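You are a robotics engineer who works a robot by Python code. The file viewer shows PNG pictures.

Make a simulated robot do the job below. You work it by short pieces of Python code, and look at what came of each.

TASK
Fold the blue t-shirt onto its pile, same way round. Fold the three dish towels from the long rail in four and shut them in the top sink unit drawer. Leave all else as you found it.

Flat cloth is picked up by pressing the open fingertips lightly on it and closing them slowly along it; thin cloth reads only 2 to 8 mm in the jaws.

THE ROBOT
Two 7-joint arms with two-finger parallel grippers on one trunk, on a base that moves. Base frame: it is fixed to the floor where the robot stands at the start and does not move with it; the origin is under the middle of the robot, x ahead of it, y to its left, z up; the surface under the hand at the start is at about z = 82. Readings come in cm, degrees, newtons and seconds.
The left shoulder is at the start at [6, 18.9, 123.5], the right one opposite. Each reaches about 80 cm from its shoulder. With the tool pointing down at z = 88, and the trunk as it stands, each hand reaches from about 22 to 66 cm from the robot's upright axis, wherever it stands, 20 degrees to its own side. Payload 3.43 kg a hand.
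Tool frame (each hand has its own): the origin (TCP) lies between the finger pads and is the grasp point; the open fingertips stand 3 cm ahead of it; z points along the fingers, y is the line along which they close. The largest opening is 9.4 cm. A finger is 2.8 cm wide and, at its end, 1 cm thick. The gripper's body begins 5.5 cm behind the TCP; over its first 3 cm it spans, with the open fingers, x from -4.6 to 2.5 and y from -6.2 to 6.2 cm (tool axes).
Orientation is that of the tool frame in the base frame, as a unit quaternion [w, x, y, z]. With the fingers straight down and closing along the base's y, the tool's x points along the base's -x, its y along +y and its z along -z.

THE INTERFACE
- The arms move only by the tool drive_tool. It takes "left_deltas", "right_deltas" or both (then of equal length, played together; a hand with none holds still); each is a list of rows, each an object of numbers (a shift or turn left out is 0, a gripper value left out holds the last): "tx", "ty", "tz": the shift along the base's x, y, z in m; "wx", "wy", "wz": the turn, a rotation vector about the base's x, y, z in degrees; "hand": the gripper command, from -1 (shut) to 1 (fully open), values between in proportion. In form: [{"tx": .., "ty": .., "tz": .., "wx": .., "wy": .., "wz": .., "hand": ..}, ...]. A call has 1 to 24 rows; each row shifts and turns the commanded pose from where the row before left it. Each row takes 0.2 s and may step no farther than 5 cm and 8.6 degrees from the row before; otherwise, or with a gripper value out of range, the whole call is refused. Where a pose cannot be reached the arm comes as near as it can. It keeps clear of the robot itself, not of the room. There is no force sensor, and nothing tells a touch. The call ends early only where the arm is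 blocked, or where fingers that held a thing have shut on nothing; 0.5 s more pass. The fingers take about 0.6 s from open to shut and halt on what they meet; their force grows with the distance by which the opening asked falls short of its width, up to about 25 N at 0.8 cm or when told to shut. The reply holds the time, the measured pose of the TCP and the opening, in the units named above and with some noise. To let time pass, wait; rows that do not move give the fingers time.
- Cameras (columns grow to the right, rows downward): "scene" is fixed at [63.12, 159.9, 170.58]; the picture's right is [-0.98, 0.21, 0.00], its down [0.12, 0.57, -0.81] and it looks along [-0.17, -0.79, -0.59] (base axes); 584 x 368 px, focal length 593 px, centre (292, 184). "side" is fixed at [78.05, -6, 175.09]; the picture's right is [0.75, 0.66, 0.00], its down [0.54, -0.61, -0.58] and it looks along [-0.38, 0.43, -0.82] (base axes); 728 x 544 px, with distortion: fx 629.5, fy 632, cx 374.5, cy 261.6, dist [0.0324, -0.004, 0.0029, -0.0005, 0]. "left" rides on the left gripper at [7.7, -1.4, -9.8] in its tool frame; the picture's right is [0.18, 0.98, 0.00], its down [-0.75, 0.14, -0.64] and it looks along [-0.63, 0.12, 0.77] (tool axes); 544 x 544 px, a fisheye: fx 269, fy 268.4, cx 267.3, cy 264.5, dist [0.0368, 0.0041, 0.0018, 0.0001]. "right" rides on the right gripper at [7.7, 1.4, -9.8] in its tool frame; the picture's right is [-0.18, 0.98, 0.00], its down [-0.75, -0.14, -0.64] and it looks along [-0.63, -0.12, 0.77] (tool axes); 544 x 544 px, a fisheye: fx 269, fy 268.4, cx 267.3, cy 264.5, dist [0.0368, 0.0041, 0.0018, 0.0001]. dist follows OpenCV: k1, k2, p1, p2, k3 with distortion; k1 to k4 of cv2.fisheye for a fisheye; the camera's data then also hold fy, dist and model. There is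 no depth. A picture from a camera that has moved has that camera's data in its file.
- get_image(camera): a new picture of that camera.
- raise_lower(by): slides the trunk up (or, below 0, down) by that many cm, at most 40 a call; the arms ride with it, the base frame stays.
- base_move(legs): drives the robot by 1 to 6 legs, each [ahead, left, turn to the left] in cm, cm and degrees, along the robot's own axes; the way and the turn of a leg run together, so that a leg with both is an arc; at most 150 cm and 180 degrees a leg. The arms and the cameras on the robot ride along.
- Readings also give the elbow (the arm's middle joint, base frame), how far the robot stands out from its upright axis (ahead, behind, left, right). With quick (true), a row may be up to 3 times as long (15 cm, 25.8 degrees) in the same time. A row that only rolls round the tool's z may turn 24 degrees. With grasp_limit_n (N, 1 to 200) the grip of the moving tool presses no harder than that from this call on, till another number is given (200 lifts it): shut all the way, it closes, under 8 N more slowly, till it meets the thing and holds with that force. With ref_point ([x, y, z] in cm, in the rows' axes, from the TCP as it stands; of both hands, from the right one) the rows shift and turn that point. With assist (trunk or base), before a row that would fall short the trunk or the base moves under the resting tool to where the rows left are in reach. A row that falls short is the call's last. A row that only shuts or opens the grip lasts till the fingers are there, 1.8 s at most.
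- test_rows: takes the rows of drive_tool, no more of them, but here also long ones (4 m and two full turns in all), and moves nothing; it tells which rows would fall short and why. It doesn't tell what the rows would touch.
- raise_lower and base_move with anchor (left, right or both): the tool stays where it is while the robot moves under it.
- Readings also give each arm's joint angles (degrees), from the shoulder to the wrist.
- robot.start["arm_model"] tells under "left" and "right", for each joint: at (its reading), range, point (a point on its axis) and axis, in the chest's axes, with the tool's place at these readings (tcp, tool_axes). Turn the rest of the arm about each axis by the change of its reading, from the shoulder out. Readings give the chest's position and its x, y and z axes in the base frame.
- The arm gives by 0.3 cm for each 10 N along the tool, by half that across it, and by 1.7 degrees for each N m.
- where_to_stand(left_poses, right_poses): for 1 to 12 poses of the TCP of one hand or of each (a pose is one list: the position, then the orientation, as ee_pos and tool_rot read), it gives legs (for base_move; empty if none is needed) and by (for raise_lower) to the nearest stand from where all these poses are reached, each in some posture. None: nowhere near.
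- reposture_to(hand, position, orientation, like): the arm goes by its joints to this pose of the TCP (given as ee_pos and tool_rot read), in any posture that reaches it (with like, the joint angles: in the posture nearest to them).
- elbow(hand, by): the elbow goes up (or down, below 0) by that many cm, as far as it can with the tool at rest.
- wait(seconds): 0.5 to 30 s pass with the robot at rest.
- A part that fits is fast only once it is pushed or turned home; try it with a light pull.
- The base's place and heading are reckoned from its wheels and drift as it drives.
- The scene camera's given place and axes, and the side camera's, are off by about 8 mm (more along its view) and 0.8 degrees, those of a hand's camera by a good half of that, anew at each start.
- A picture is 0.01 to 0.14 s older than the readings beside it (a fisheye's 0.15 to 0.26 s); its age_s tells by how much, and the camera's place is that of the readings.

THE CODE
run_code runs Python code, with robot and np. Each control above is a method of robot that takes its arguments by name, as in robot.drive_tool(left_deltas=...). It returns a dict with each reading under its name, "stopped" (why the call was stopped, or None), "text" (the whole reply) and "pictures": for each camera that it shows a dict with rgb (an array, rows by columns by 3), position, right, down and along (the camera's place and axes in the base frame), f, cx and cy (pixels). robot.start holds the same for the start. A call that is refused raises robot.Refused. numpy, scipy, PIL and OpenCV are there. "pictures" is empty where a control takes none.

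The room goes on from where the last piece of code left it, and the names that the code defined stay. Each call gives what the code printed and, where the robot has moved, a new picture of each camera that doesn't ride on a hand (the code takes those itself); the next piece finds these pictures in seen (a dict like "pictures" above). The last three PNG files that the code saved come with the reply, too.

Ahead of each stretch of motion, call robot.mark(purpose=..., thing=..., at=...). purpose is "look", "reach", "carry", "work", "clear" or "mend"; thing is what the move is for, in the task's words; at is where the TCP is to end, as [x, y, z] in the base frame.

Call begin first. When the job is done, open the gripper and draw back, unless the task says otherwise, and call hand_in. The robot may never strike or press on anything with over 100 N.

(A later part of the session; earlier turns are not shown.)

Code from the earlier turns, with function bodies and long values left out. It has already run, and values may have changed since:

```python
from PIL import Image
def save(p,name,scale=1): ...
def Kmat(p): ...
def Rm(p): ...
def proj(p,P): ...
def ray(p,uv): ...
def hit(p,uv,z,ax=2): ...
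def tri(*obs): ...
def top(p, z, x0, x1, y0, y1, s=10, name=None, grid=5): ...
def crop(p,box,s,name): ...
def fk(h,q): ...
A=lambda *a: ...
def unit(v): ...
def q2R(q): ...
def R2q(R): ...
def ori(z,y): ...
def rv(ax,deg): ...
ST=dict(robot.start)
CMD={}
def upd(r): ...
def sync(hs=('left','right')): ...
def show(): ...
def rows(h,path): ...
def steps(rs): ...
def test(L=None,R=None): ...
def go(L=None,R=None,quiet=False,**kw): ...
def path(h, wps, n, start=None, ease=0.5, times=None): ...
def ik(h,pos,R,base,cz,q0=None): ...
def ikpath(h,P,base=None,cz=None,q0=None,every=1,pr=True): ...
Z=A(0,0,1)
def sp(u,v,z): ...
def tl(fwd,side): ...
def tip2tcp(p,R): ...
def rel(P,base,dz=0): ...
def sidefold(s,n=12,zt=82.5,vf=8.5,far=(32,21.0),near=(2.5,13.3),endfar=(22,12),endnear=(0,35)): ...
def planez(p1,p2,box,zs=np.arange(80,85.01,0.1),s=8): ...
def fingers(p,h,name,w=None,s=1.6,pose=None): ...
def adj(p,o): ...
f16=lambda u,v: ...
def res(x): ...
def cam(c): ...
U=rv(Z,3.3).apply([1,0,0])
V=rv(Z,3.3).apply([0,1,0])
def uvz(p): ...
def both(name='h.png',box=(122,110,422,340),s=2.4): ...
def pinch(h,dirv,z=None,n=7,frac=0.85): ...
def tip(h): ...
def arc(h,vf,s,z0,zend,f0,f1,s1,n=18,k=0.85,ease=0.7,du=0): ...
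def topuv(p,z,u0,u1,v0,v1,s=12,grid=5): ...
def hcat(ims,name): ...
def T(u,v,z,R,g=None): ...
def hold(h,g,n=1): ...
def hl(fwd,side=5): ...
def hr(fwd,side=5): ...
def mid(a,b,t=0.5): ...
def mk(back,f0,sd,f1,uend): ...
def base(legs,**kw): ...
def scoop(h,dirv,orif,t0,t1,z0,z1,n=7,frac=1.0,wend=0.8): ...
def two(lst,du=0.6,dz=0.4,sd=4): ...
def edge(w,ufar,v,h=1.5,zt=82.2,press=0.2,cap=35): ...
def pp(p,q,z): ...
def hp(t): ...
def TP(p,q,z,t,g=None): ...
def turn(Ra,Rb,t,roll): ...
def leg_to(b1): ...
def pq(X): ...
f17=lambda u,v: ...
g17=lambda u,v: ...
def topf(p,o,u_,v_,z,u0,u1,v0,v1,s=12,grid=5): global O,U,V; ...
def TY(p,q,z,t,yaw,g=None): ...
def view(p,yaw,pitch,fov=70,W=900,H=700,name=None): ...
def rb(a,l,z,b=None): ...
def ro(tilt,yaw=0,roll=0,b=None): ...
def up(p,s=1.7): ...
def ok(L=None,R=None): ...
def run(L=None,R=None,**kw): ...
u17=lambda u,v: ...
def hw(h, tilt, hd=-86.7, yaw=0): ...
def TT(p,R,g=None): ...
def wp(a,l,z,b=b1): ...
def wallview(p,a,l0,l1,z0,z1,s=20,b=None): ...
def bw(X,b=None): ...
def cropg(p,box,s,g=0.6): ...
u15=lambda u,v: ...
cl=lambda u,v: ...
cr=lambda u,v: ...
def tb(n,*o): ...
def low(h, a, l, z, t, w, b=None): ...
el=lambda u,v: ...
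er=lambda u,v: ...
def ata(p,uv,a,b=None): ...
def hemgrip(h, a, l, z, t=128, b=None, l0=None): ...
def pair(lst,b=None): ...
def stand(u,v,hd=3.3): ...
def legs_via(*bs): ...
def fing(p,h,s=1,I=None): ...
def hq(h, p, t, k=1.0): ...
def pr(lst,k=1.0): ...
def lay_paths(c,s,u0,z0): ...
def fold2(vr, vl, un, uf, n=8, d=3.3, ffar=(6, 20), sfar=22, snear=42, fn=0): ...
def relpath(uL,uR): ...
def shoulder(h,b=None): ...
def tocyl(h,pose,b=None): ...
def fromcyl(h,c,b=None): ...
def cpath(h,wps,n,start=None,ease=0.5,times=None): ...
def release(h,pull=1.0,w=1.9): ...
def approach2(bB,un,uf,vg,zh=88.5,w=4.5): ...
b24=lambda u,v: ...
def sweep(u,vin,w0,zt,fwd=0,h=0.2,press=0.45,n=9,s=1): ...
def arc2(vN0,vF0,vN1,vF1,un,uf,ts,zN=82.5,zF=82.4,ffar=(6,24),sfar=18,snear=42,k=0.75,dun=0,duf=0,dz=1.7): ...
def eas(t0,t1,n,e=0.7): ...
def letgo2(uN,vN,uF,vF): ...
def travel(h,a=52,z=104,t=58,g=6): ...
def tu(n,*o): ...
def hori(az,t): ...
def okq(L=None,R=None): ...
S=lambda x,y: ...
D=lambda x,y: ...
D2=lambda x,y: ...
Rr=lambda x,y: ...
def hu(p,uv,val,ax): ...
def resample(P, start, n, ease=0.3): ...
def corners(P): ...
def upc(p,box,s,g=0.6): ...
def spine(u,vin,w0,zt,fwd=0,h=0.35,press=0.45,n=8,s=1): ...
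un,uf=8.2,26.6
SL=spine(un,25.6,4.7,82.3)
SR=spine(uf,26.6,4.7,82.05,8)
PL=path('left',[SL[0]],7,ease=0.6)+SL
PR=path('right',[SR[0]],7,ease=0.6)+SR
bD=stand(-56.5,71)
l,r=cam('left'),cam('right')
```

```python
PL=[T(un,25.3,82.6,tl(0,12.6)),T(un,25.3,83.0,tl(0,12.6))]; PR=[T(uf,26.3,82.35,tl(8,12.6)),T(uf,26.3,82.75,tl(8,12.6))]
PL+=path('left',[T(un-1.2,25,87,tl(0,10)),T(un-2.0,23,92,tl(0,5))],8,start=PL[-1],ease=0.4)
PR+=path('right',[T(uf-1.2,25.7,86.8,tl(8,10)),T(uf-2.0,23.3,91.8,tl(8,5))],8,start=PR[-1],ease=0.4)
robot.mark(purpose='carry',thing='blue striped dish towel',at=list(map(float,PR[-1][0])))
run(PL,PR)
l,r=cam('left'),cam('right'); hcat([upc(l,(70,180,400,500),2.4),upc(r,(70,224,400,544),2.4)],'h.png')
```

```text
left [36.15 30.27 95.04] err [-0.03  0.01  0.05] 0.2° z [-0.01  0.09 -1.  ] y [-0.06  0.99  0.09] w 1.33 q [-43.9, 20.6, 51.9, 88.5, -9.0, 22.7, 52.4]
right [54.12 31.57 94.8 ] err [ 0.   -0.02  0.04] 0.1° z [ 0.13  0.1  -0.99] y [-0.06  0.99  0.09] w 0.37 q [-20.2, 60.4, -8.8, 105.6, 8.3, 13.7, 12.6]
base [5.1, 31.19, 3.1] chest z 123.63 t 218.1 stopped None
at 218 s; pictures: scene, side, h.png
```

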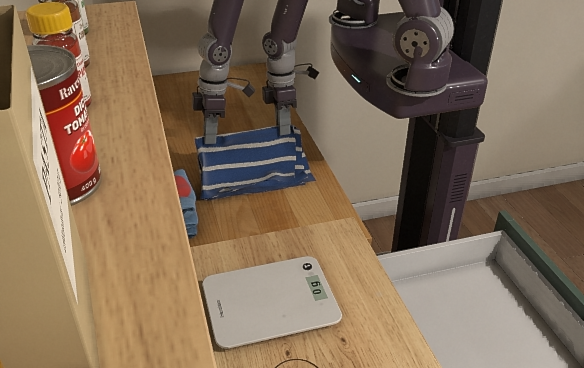

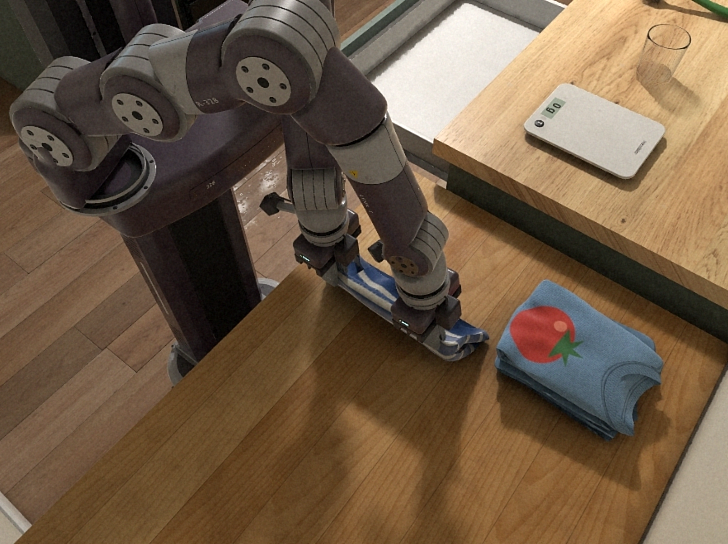

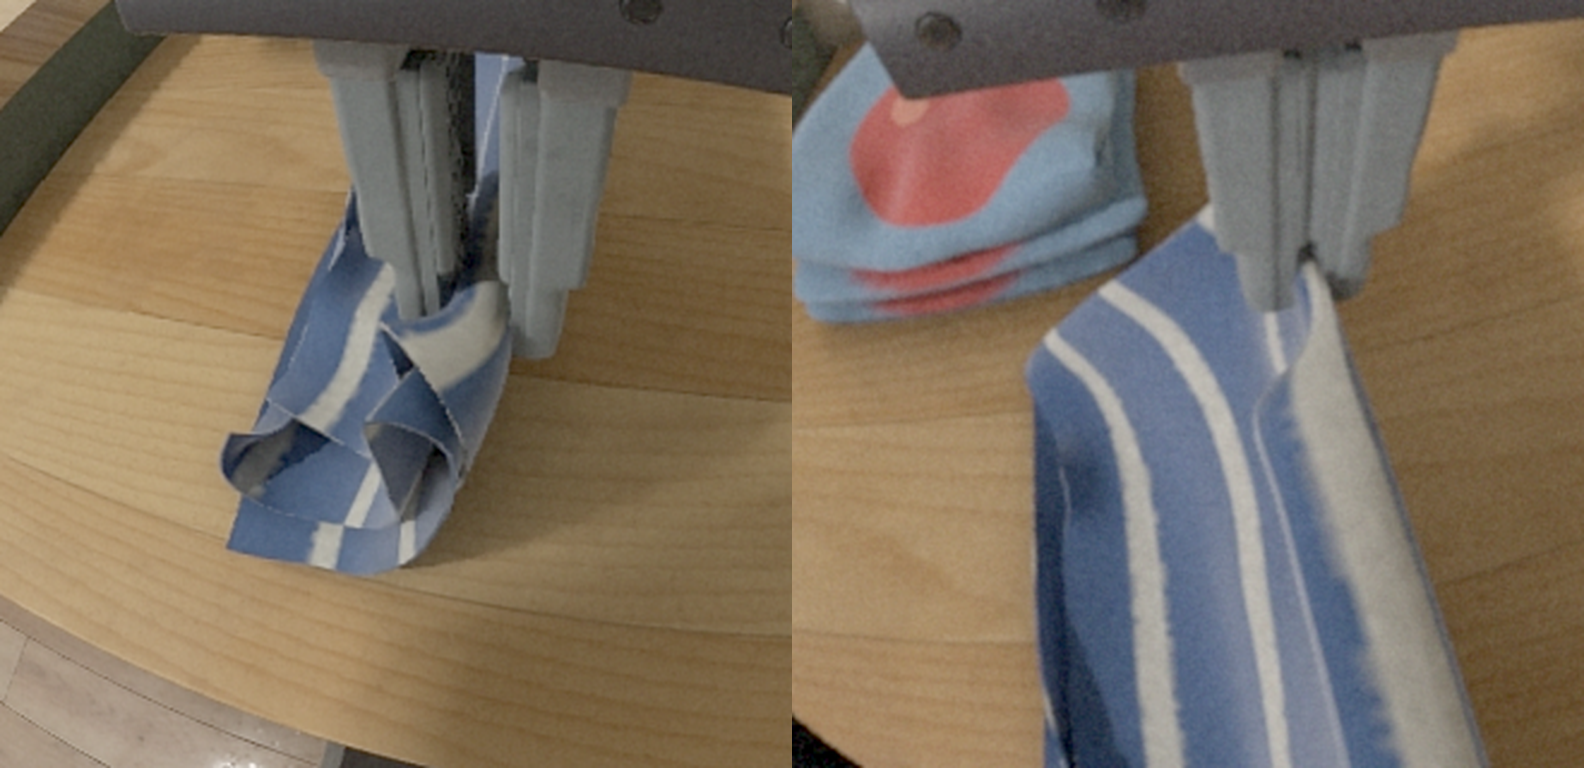

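```python
def trunk(by,**kw):
    r=upd(robot.raise_lower(by=by,**kw)); sync()
    if r['stopped']: print('STOPPED',r['text'])
    show(); return r
robot.mark(purpose='carry',thing='blue striped dish towel',at=list(map(float,CMD['right'][0]+13*Z)))
trunk(13)
l,r=cam('left'),cam('right'); pS3=cam('scene'); pD3=cam('side')
hcat([upc(l,(70,180,400,500),2.4),upc(r,(70,224,400,544),2.4)],'h.png')
hcat([cropg(pS3,(160,40,340,220),5),cropg(pD3,(280,180,520,420),3.5)],'a.png')
```

```text
left [ 36.2   30.31 107.95] err [0. 0. 0.] 0.0° z [-0.01  0.09 -1.  ] y [-0.06  0.99  0.09] w 1.33 q [-43.8, 20.4, 52.5, 88.0, -9.1, 22.8, 52.4]
right [ 54.14  31.62 107.72] err [0. 0. 0.] 0.0° z [ 0.14  0.1  -0.99] y [-0.06  0.99  0.09] w 0.37 q [-20.3, 60.7, -9.3, 105.7, 8.2, 13.6, 12.7]
base [5.1, 31.19, 3.1] chest z 136.64 t 220.2 stopped None
at 220 s; pictures: scene, side, h.png, a.png
```

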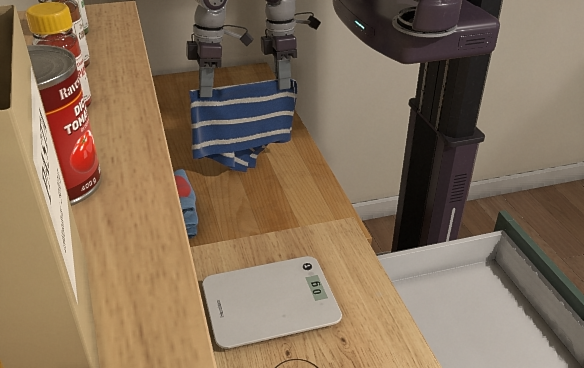

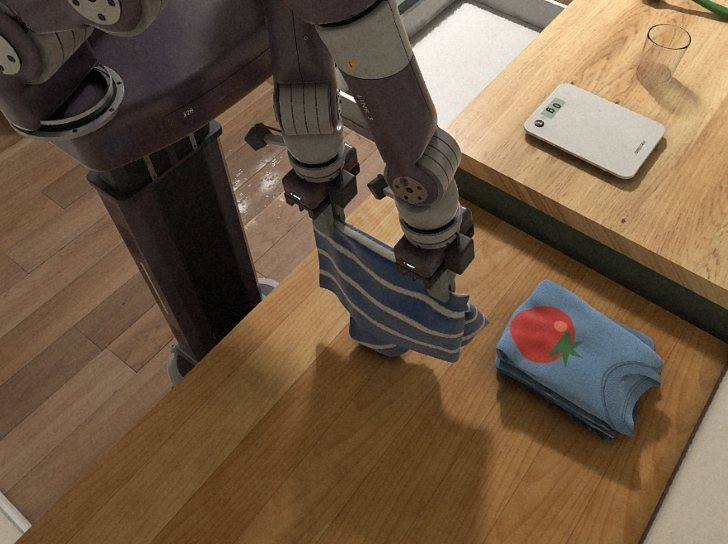

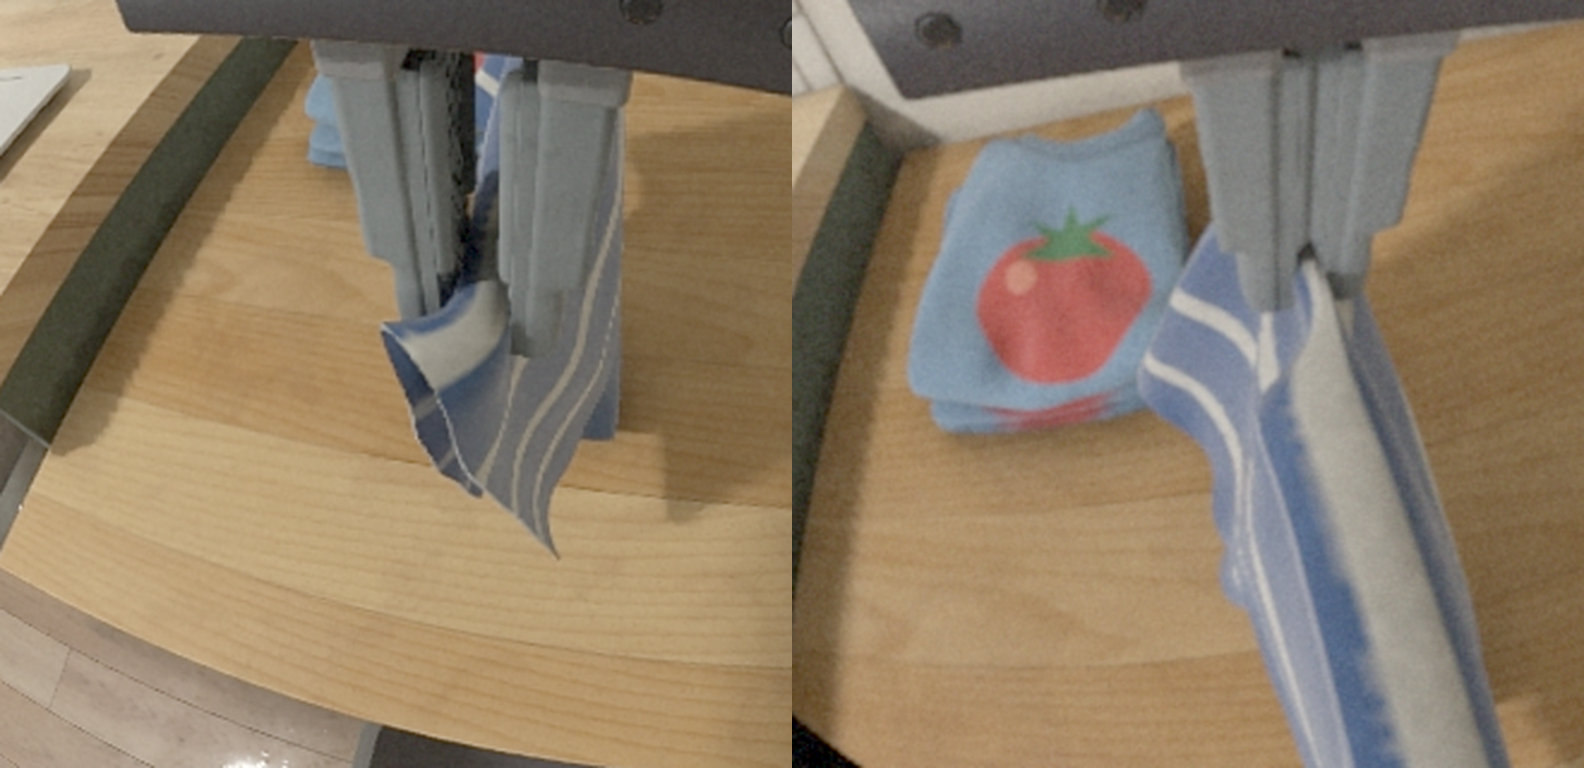

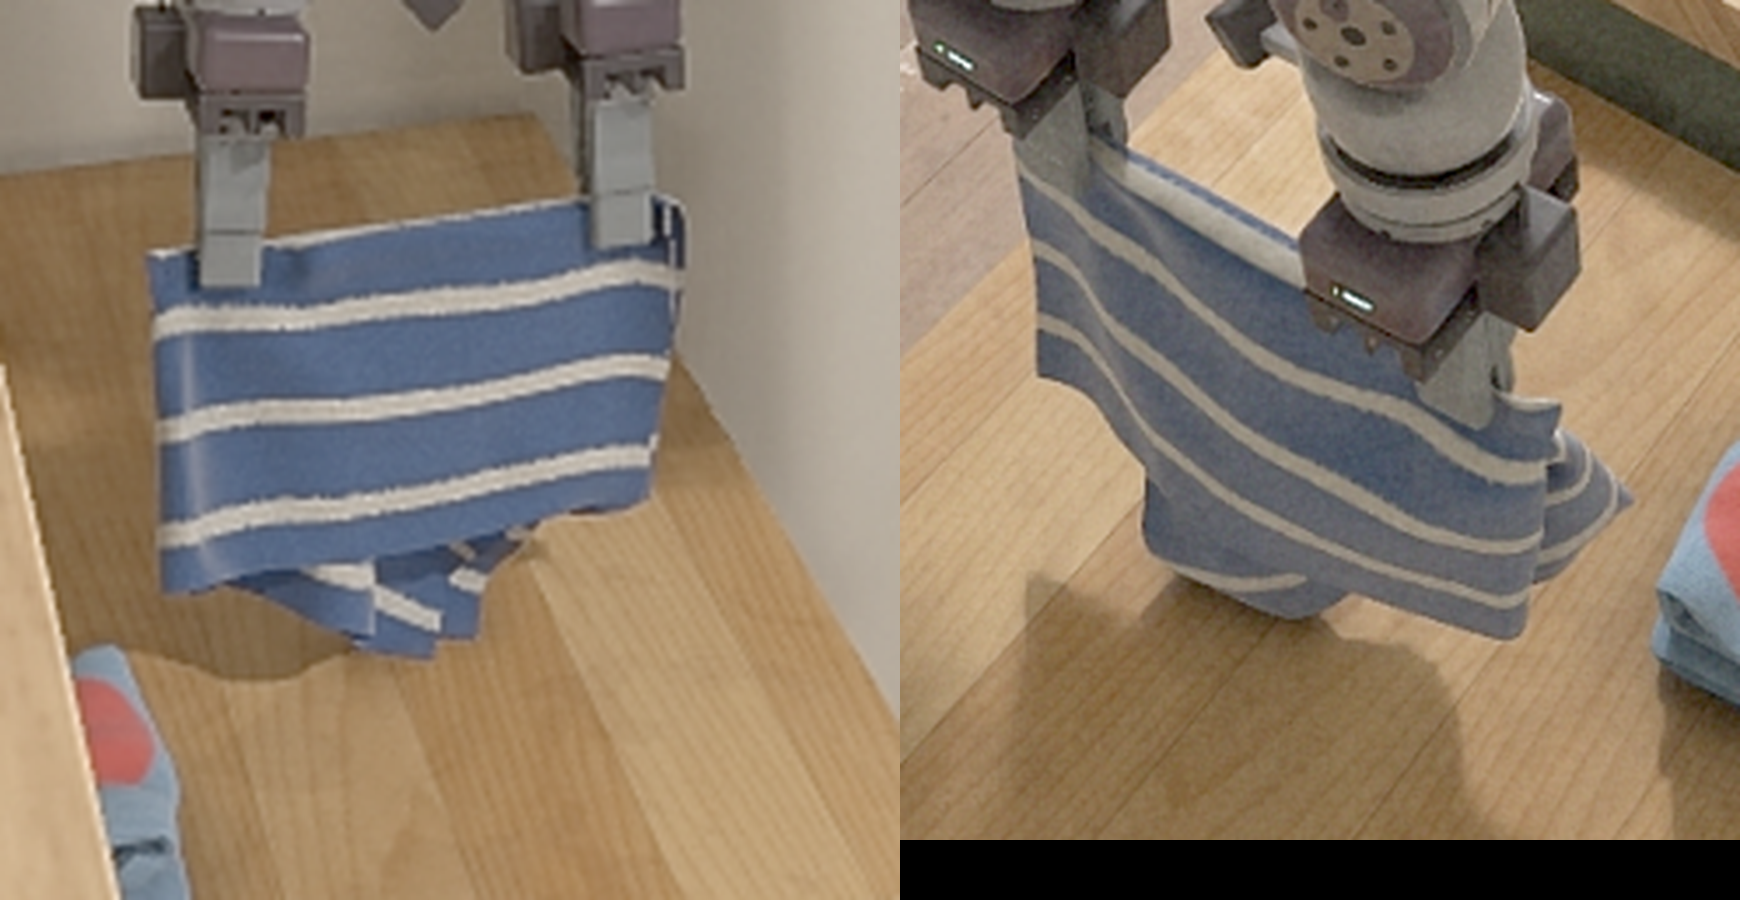

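```python
Lc=lambda x,y:(543-(70+(x+.5)/2.4-.5),543-(180+(y+.5)/2.4-.5))
Sc=lambda x,y:(160+(x+.5)/5-.5,40+(y+.5)/5-.5)
Dc=lambda x,y:(280+(x-900+.5)/3.5-.5,180+(y+.5)/3.5-.5)
def shifted(p,du=1.3,dv=1.0):
    q=dict(p); q['position']=A(p['position'])+du*U+dv*V; return q
ls=shifted(l)
tu('left flap hem corner',(ls,Lc(480,495)),(pS3,Sc(650,497)))
tu('right flap hem corner',(ls,Lc(558,558)),(pD3,Dc(1037,375)))
tu('left flap far corner',(pS3,Sc(165,592)),(pD3,Dc(1633,497)))
print('right flap far corner',hu(pD3,Dc(1522,635),23,1), 'inner bottom',hu(pS3,Sc(435,657),24,1),hu(pS3,Sc(478,637),24,1))
print(ST['trunk travel left (down, up)'])
for cz in (136.6,130,126):
  print(cz)
  for h,u,f in(('left',6.2,0),('right',24.6,8)):
    ikpath(h,[T(u,23,105,tl(f,5)),T(u,14,97,tl(f,8)),T(u,5,85,tl(f,15))],cz=cz)
```

```text
left flap hem corner [ 6.4 25.9 90.4] [0.91, 0.91]
right flap hem corner [ 5.3 22.1 89.7] [0.24, 0.24]
left flap far corner [31.2 31.8 92.4] [0.07, 0.07]
right flap far corner [31.1 23.  93.3] inner bottom [16.8 24.  80.7] [14.4 24.  81.6]
[-93.9, 5.1]
136.6
l 0 [ 36.2  30.3 108. ] q [-43.  21.  52.  87.  -9.  23.  51.] e 0.00 elb [ 27.  36. 153.] wr [ 36.  28. 128.]
l 1 [ 36.7  21.1 100. ] q [-53.  48.  43.  65.  -9.  31.  61.] e 0.00 elb [ 28.  29. 144.] wr [ 37.  18. 120.]
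l 2 [37.2 11.8 87.9] q [-61. 110. -12.  41.  -9.  54.  67.] e 0.86 elb [ 26.  25. 126.] wr [ 37.   7. 108.]
r 0 [ 54.1  31.3 108. ] q [-20.  62. -10. 104.   7.  15.  13.] e 0.00 elb [ 38.  24. 151.] wr [ 51.  29. 128.]
r 1 [54.7 22.2 99.9] q [ -6.  56.  25.  83.  41.  11. -33.] e 0.00 elb [ 41.  17. 145.] wr [ 52.  19. 120.]
r 2 [55.2 12.8 87.9] q [ 10.  77.  31.  55.  54.  20. -61.] e 0.00 elb [ 41.   9. 132.] wr [ 53.   7. 107.]
130
l 0 [ 36.2  30.3 108. ] q [-43.  11.  48.  93.  -7.  31.  49.] e 0.00 elb [ 24.  38. 151.] wr [ 36.  28. 128.]
l 1 [ 36.7  21.1 100. ] q [-53.  37.  42.  72.  -8.  36.  60.] e 0.00 elb [ 26.  31. 142.] wr [ 37.  18. 120.]
l 2 [37.2 11.8 87.9] q [-61.  90.   2.  47.  -9.  54.  67.] e 0.00 elb [ 27.  24. 126.] wr [ 38.   6. 108.]
r 0 [ 54.1  31.3 108. ] q [-20.  53. -12. 107.   5.  23.  16.] e 0.00 elb [ 36.  23. 149.] wr [ 51.  29. 128.]
r 1 [54.7 22.2 99.9] q [ -6.  57.   0. 104.  35.  12. -27.] e 0.00 elb [ 40.  17. 144.] wr [ 52.  19. 120.]
r 2 [55.2 12.8 87.9] q [ 10.  70.  17.  78.  61.  18. -68.] e 0.00 elb [ 43.   9. 133.] wr [ 53.   7. 107.]
126
l 0 [ 36.2  30.3 108. ] q [-43.   7.  45.  95.  -6.  37.  48.] e 0.00 elb [ 22.  40. 149.] wr [ 36.  28. 128.]
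l 1 [ 36.7  21.1 100. ] q [-53.  31.  41.  75.  -7.  39.  59.] e 0.00 elb [ 26.  32. 141.] wr [ 37.  18. 120.]
l 2 [37.2 11.8 87.9] q [-61.  80.   8.  52.  -9.  54.  67.] e 0.00 elb [ 27.  24. 126.] wr [ 38.   6. 108.]
r 0 [ 54.1  31.3 108. ] q [-20.  49. -14. 108.   4.  28.  17.] e 0.00 elb [ 34.  22. 148.] wr [ 51.  29. 128.]
r 1 [54.7 22.2 99.9] q [ -6.  54.  -7. 110.  27.  16. -19.] e 0.00 elb [ 38.  17. 144.] wr [ 52.  19. 120.]
r 2 [55.2 12.8 87.9] q [ 10.  66.  10.  89.  60.  19. -68.] e 0.00 elb [ 42.   9. 133.] wr [ 53.   7. 107.]
at 220 s; pictures: none, as the robot has not moved
```

```python
uL,uR=6.2,24.6
def lay1(z0):
    return ([T(uL,18.5,z0-2.5,tl(0,6)),T(uL,11.5,z0-9,tl(0,9)),T(uL,4.5,84.0,tl(0,13))],[T(uR,18.8,z0-2.7,tl(8,8)),T(uR,11.8,z0-9.2,tl(8,15)),T(uR,4.8,83.8,tl(8,24))])
WL,WR=lay1(99)
ikpath('left',WL,cz=129.6); ikpath('right',WR,cz=129.6)
```

```text
l 0 [36.4 25.7 99.5] q [-48.  29.  49.  79.  -8.  28.  56.] e 0.00 elb [ 27.  33. 143.] wr [ 37.  24. 120.]
l 1 [36.9 18.6 93. ] q [-55.  53.  39.  60.  -8.  36.  63.] e 0.00 elb [ 27.  28. 135.] wr [ 37.  15. 113.]
l 2 [37.3 11.4 86.9] q [-61.  85.  15.  37.  -8.  54.  66.] e 0.00 elb [ 26.  24. 125.] wr [ 38.   7. 107.]
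r 0 [54.4 26.9 99.2] q [-13.  61.  -5. 105.  30.  12. -16.] e 0.00 elb [ 40.  21. 144.] wr [ 52.  24. 119.]
r 1 [54.8 19.6 92.7] q [  1.  59.  21.  85.  64.  17. -62.] e 0.00 elb [ 42.  14. 137.] wr [ 52.  14. 112.]
r 2 [55.2 12.2 86.5] q [ 15.  73.  19.  71.  62.  29. -72.] e 0.00 elb [ 42.   6. 130.] wr [ 53.   4. 105.]
at 220 s; pictures: none, as the robot has not moved
```

```python
robot.mark(purpose='mend',thing='blue striped dish towel',at=list(map(float,WR[-1][0])))
trunk(-7)
WL,WR=lay1(98); WL[-1]=T(uL,5.0,84.0,tl(0,11)); WR[-1]=T(uR,5.3,83.8,tl(8,22))
PL=path('left',WL,14,ease=0.5); PR=path('right',WR,14,ease=0.5)
run(PL,PR)
l,r=cam('left'),cam('right'); pS3=cam('scene'); pD3=cam('side')
hcat([up(l,1.5),up(r,1.5)],'h.png')
hcat([cropg(pS3,(160,80,340,240),5),cropg(pD3,(240,230,520,470),3.3)],'a.png')
```

```text
left [ 36.1   30.26 101.05] err [0. 0. 0.] 0.0° z [-0.01  0.09 -1.  ] y [-0.06  0.99  0.09] w 1.33 q [-43.9, 20.3, 52.6, 87.9, -9.0, 23.0, 52.4]
right [ 54.13  31.59 100.84] err [0. 0. 0.] 0.0° z [ 0.14  0.1  -0.99] y [-0.06  0.99  0.09] w 0.37 q [-20.2, 60.4, -8.9, 105.5, 8.2, 13.8, 12.7]
base [5.1, 31.19, 3.1] chest z 129.64 t 221.9 stopped None
left [37.24 11.93 86.9 ] err [ 0.01 -0.05 -0.04] 0.3° z [-0.01  0.19 -0.98] y [-0.06  0.98  0.19] w 1.33 q [-60.9, 79.1, 24.2, 36.6, -7.0, 49.9, 66.3]
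right [55.2  12.71 86.54] err [-0.   -0.06 -0.01] 0.6° z [ 0.11  0.37 -0.92] y [-0.05  0.93  0.37] w 0.37 q [14.0, 73.7, 14.7, 78.0, 65.9, 25.0, -75.9]
base [5.1, 31.19, 3.1] chest z 129.66 t 225.5 stopped None
at 225 s; pictures: scene, side, h.png, a.png
```

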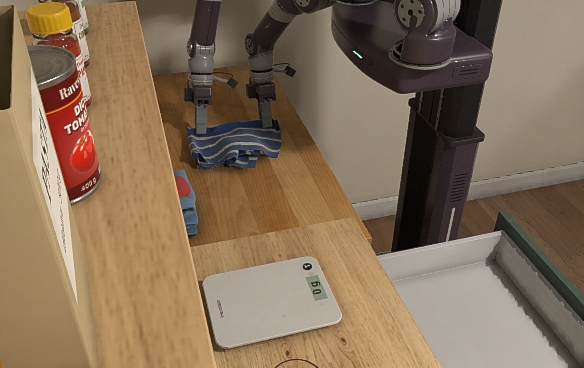

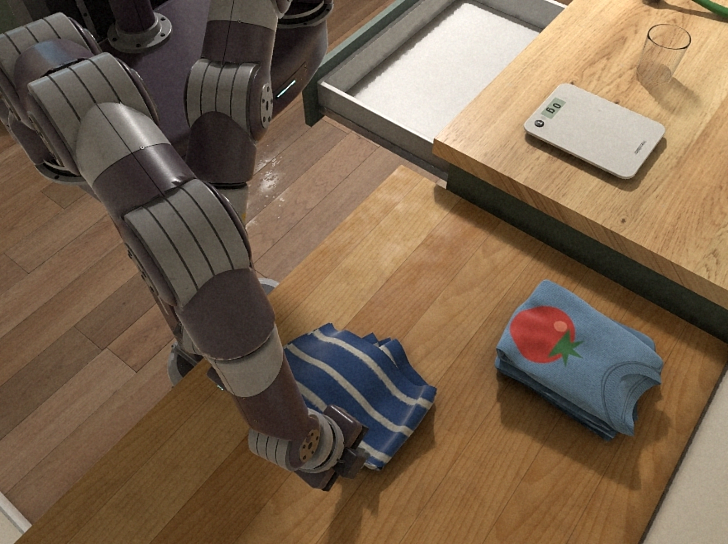

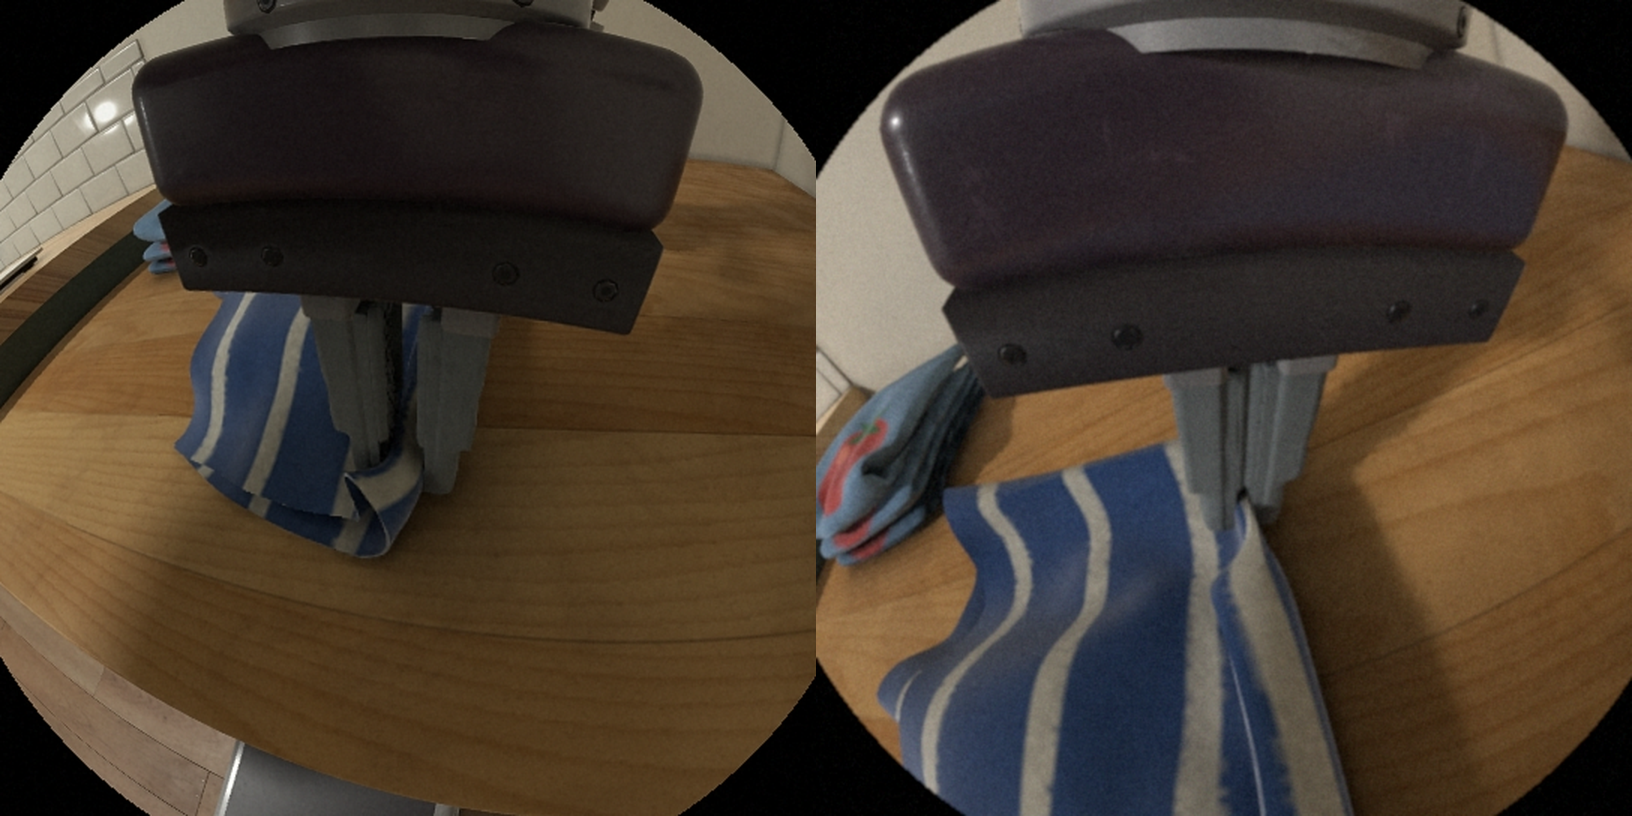

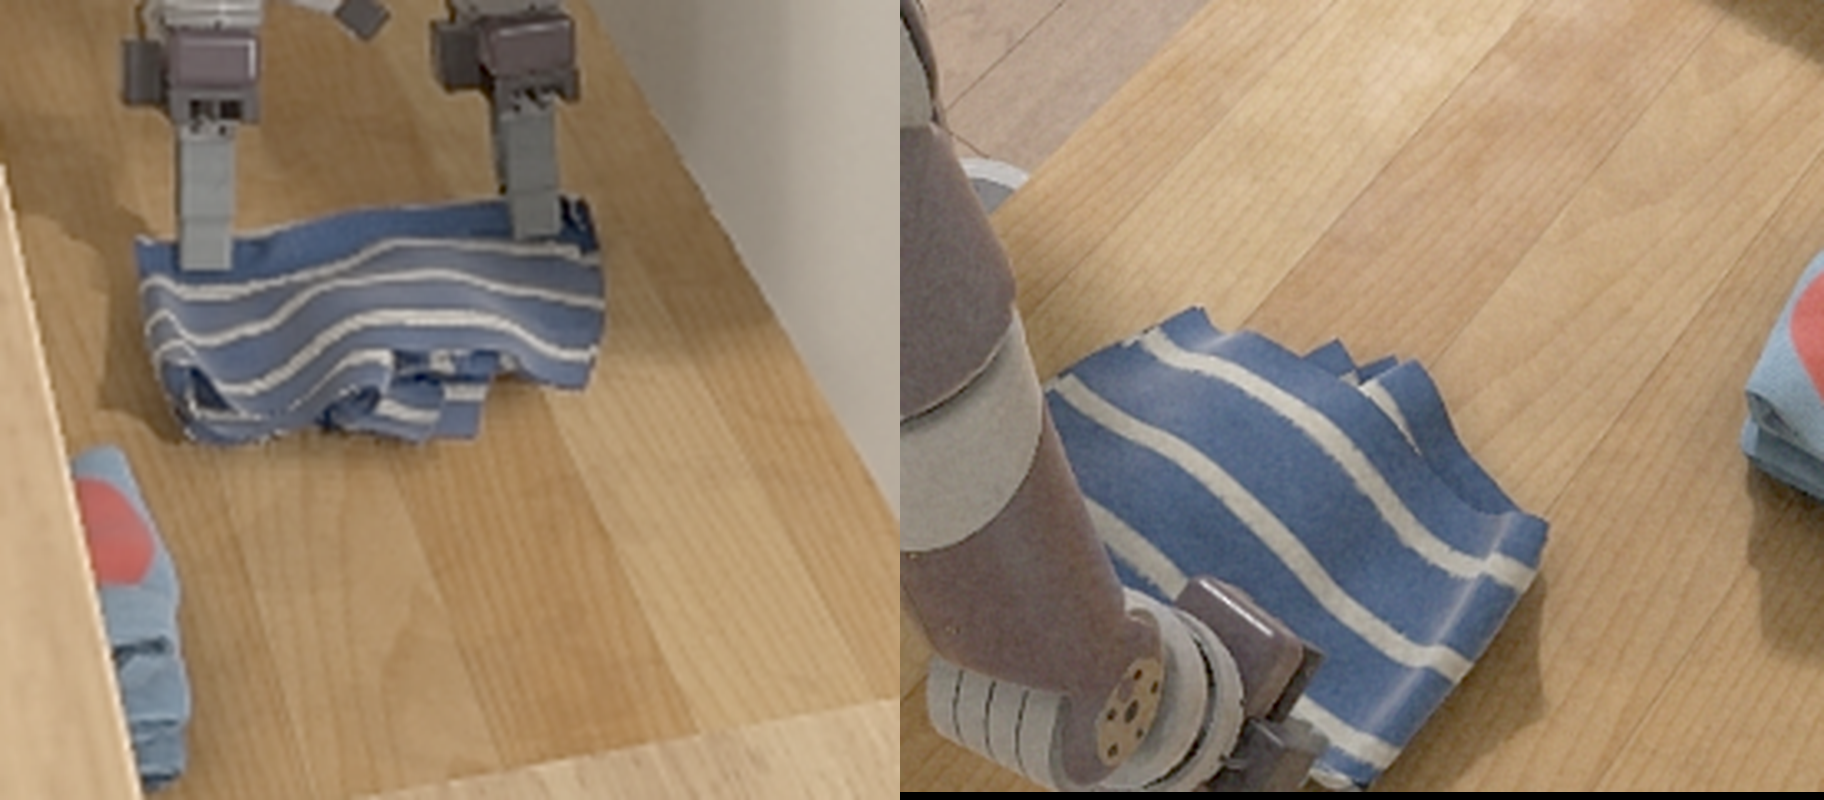

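```python
bR=stand(-38,8)
dzc=-5.5
hLt,hRt=rel([T(4,35,92,hl(8,0),4.5),T(5.5,16.5,89,hr(8,0),4.2)],bR,dz=dzc)
print(uvz(hLt[0]),uvz(hRt[0]))
RL=[T(uL,5.0,84.0,tl(0,11),2.6),T(uL,4.9,84.2,tl(0,11),3.8),T(uL,4.9,85.6,tl(0,10),4.0),T(uL,5.4,88,tl(0,8),4.0),T(uL,6.5,91,tl(0,5),4.2)]
RR=[T(uR,5.3,83.8,tl(8,22),1.6),T(uR,5.0,84.0,tl(8,22),2.8),T(uR,4.2,85.2,tl(8,21),3.2),T(uR,3.4,87.6,tl(8,18),3.4),T(uR,3.4,90.6,tl(8,14),3.6)]
PL=RL+path('left',[T(uL+3,20,96,mid(tl(0,5),hLt[1],0.3),4.3),hLt],19,start=RL[-1],ease=0.3)
PR=RR+path('right',[T(uR,11,95,mid(tl(8,14),hRt[1],0.25),4),hRt],19,start=RR[-1],ease=0.3)
print(ok(PL,PR)); ikpath('left',PL,every=4); _=ikpath('right',PR,every=4)
```

```text
[ 16.9   52.31 100.47] [18.34 33.81 97.47]
True
l 0 [37.2 12.  86.9] q [-60.  80.  24.  36.  -7.  50.  65.] e 0.00 elb [ 26.  25. 125.] wr [ 37.   8. 107.]
l 4 [37.1 13.8 94. ] q [-58.  56.  36.  54.  -4.  39.  61.] e 0.00 elb [ 27.  27. 135.] wr [ 37.  12. 114.]
l 8 [38.2 21.2 97.4] q [-51.  40.  44.  70.  -9.  30.  44.] e 0.00 elb [ 27.  31. 140.] wr [ 38.  19. 118.]
l 12 [39.9 32.  99.4] q [-38.  26.  50.  85. -19.  19.  21.] e 0.00 elb [ 29.  37. 144.] wr [ 39.  30. 120.]
l 16 [ 42.1  44.5 100.1] q [-16.  22.  50.  97. -37.   8.  -8.] e 0.00 elb [ 31.  45. 146.] wr [ 40.  43. 120.]
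l 20 [ 44.   54.7 100.4] q [  4.  33.  30. 109. -52.   1. -31.] e 0.00 elb [ 34.  53. 147.] wr [ 41.  54. 121.]
l 23 [ 45.2  60.4 100.5] q [ 14.  55.  -8. 125. -82.  -2. -22.] e 0.00 elb [ 36.  58. 147.] wr [ 42.  60. 121.]
r 0 [55.2 12.8 86.6] q [ 14.  75.  13.  77.  64.  26. -73.] e 0.00 elb [ 43.   7. 131.] wr [ 53.   5. 105.]
r 4 [55.3 11.3 93.5] q [ 12.  63.  11.  90.  54.  19. -63.] e 0.00 elb [ 42.   8. 138.] wr [ 53.   6. 113.]
r 8 [55.1 16.4 97.2] q [  4.  57.   8.  96.  44.  18. -61.] e 0.00 elb [ 41.  12. 142.] wr [ 53.  12. 117.]
r 12 [54.4 23.6 97.9] q [ -8.  57.   6.  97.  30.  16. -57.] e 0.00 elb [ 40.  18. 142.] wr [ 53.  20. 118.]
r 16 [52.2 31.8 97.9] q [-22.  59.   3.  97.   8.  15. -46.] e 0.00 elb [ 39.  25. 142.] wr [ 50.  30. 118.]
r 20 [49.5 38.4 97.7] q [-33.  61.   3.  94.  -9.  17. -39.] e 0.00 elb [ 36.  30. 142.] wr [ 47.  38. 118.]
r 23 [47.7 42.  97.5] q [-39.  62.   2.  92. -16.  19. -37.] e 0.00 elb [ 34.  32. 141.] wr [ 45.  42. 118.]
at 225 s; pictures: scene, side
```

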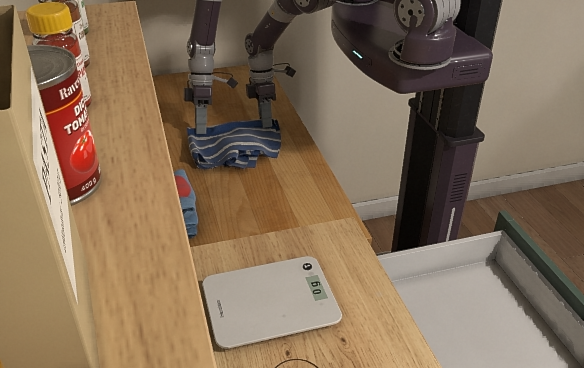

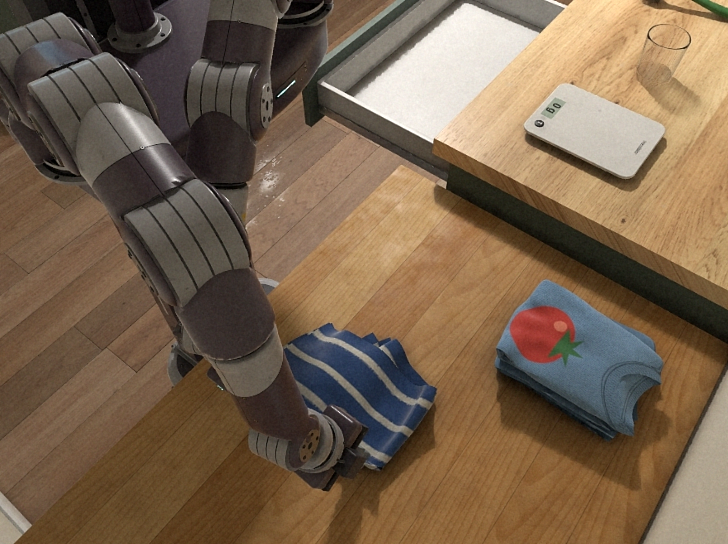

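```python
hLt,hRt=rel([T(4,31,93,hl(0,0),4.5),T(5.0,16.5,91,hr(0,0),4.2)],bR)
PL=RL+path('left',[T(uL+3,18,94,mid(tl(0,5),hLt[1],0.3),4.3),hLt],19,start=RL[-1],ease=0.3)
PR=RR+path('right',[T(uR,11,94,mid(tl(8,14),hRt[1],0.25),4),hRt],19,start=RR[-1],ease=0.3)
robot.mark(purpose='mend',thing='blue striped dish towel',at=list(map(float,T(5.0,16.5,91,hr(0,0))[0])))
run(PL,PR)
base([leg_to(bR)])
print(uvz(tip('left')),uvz(tip('right')))
l,r=cam('left'),cam('right'); pS3=cam('scene'); pD3=cam('side')
hcat([up(l,1.5),up(r,1.5)],'h.png')
hcat([topuv(l,82.5,-4,32,-2,28,s=18),topuv(r,82.3,-4,32,-2,28,s=18),topuv(pD3,82.3,-4,32,-2,28,s=18)],'a.png')
```

```text
left [45.79 56.49 95.93] err [-0.    0.06 -0.07] 0.6° z [ 0.   -0.01 -1.  ] y [1.   0.06 0.  ] w 4.52 q [6.3, 36.6, 42.6, 86.8, 1.2, 13.8, -97.2]
right [47.56 42.14 93.91] err [-0.02  0.14 -0.09] 0.2° z [ 0.  0. -1.] y [-1.   -0.06 -0.  ] w 4.18 q [-36.7, 66.7, 5.2, 83.1, -0.1, 24.8, -53.3]
base [5.1, 31.19, 3.1] chest z 129.64 t 231.5 stopped None
left [33.6  38.25 95.93] err [0. 0. 0.] 0.0° z [ 0.   -0.01 -1.  ] y [ 1.    0.07 -0.  ] w 4.52 q [6.3, 36.7, 42.6, 86.8, 1.2, 13.9, -97.2]
right [35.4  23.94 93.92] err [0. 0. 0.] 0.0° z [ 0.  0. -1.] y [-1.   -0.06 -0.  ] w 4.18 q [-36.7, 66.7, 5.2, 83.1, -0.1, 24.7, -53.2]
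base [-6.46, 13.1, 3.4] chest z 129.65 t 233.8 stopped None
[ 4.08 30.85 92.93] [ 5.06 16.48 90.92]
at 234 s; pictures: scene, side, h.png, a.png
```

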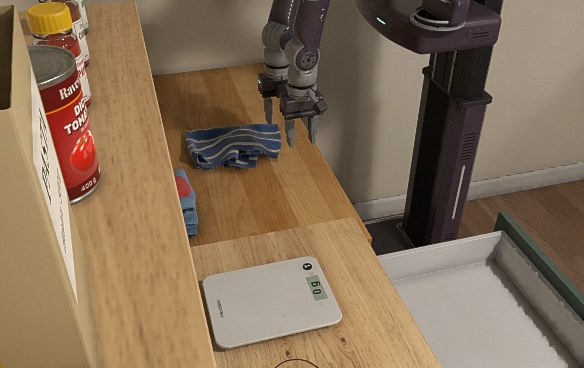

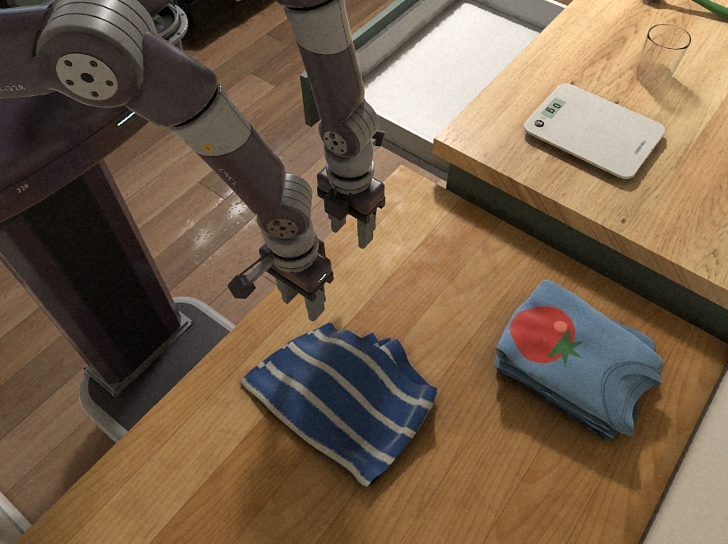

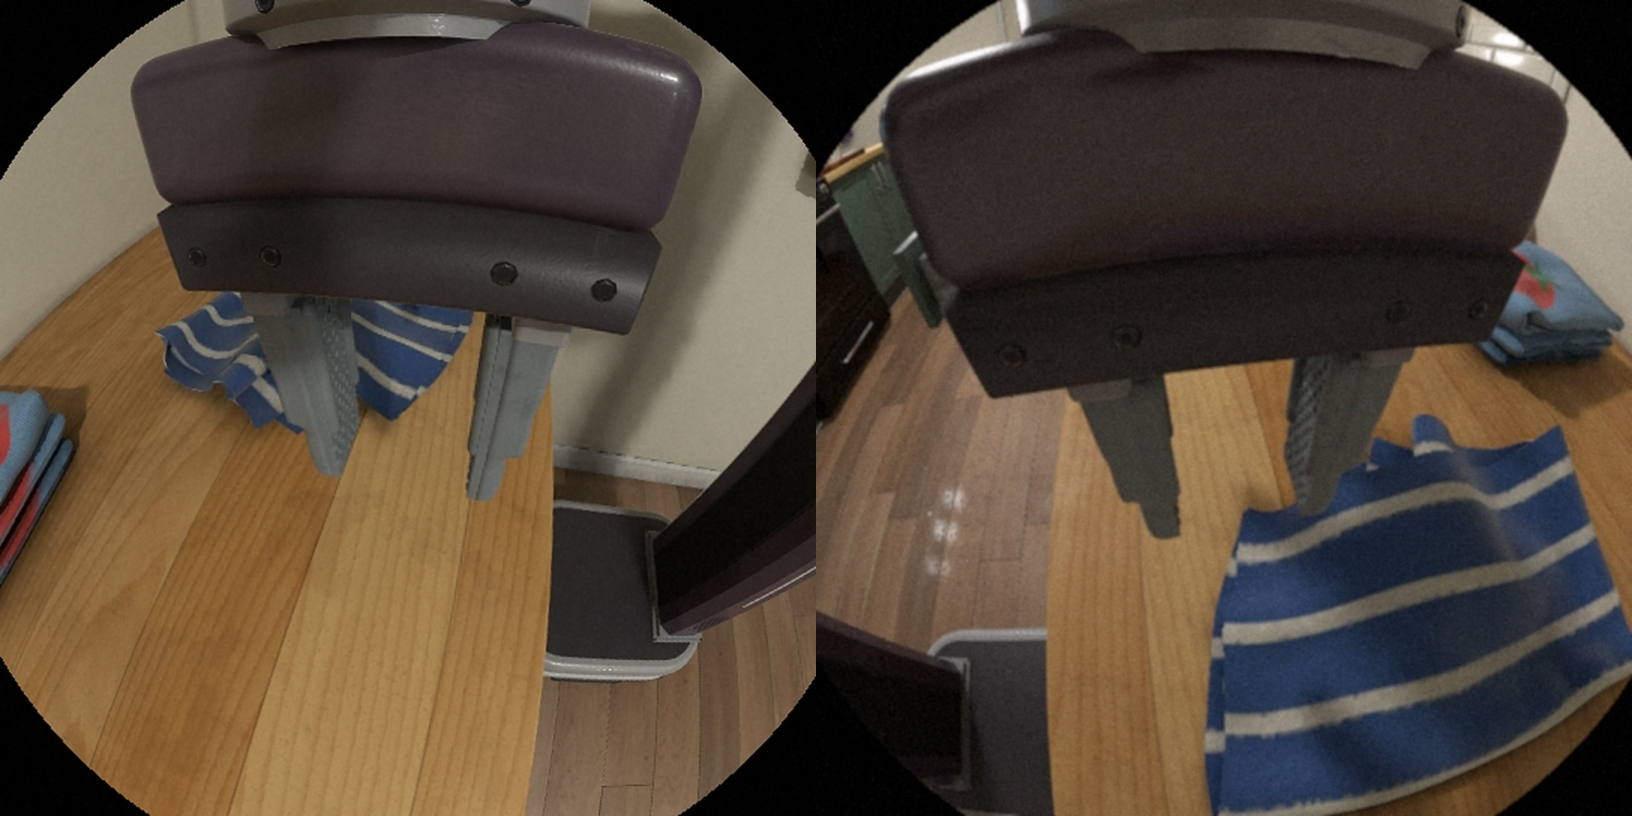

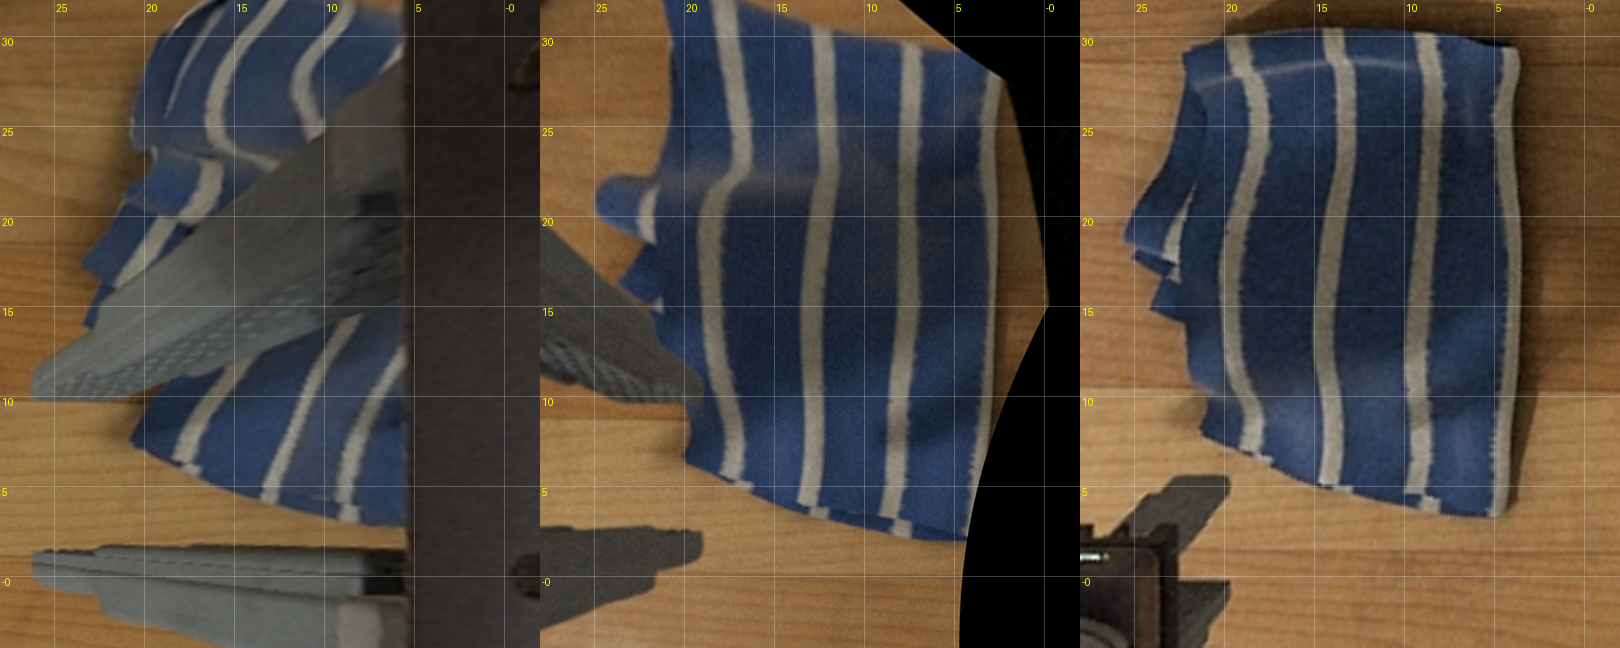

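```python
def gpinch(Pout,e,w0,z,R,fin=1.0,n=7,lean=0.0):
    # Pout: inner face of the outer finger; e: toward the inner finger; fin: share of the closing done by the inner finger
    e=unit(e); out=[]; R2=rv(np.cross(Z,e),-lean)*R if lean else R
    for w in [w0]+list(np.linspace(w0,1.3,n+1)[1:])+[0,0,0]:
        we=max(w,0.4); o=A(Pout)+e*(1-fin)*(w0-we); c=o+e*we/2; c=A(c[0],c[1],z)
        out.append(TT(c,R2,w))
    return out
e=rv(Z,-18).apply(U); RRg=rv(Z,-18)*hr(0,0)
G=gpinch(sp(5.0,17.2,0),e,3.6,81.95,RRg,fin=0.85)
PR=path('right',[(G[0][0]+1.2*Z,G[0][1],3.6),G[0]],8,ease=0.5)+G[1:]
p=G[-1][0]; PR+=[(p+0.6*Z,RRg,None),(p+2*Z,RRg,None),(p+3.5*Z,RRg,None)]
robot.mark(purpose='mend',thing='blue striped dish towel',at=list(map(float,p)))
run(None,PR)
l,r=cam('left'),cam('right'); pS3=cam('scene'); pD3=cam('side')
hcat([upc(l,(90,150,400,400),2.6),upc(r,(150,230,460,500),2.6)],'h.png')
hcat([cropg(pS3,(170,90,320,200),5.5),cropg(pD3,(230,270,450,490),3.5)],'a.png')
```

```text
left [33.57 38.25 95.94] err [-0.03  0.    0.01] 0.0° z [ 0.   -0.01 -1.  ] y [ 1.    0.07 -0.  ] w 4.52 q [6.2, 36.6, 42.6, 86.8, 1.2, 13.9, -97.2]
right [35.95 24.48 88.43] err [-0.01 -0.01 -0.02] 0.3° z [ 0. -0. -1.] y [-0.97  0.25 -0.  ] w 0.27 q [-36.9, 76.6, 5.5, 73.0, -0.6, 24.9, -34.5]
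base [-6.46, 13.1, 3.4] chest z 129.65 t 238.5 stopped None
at 238 s; pictures: scene, side, h.png, a.png
```

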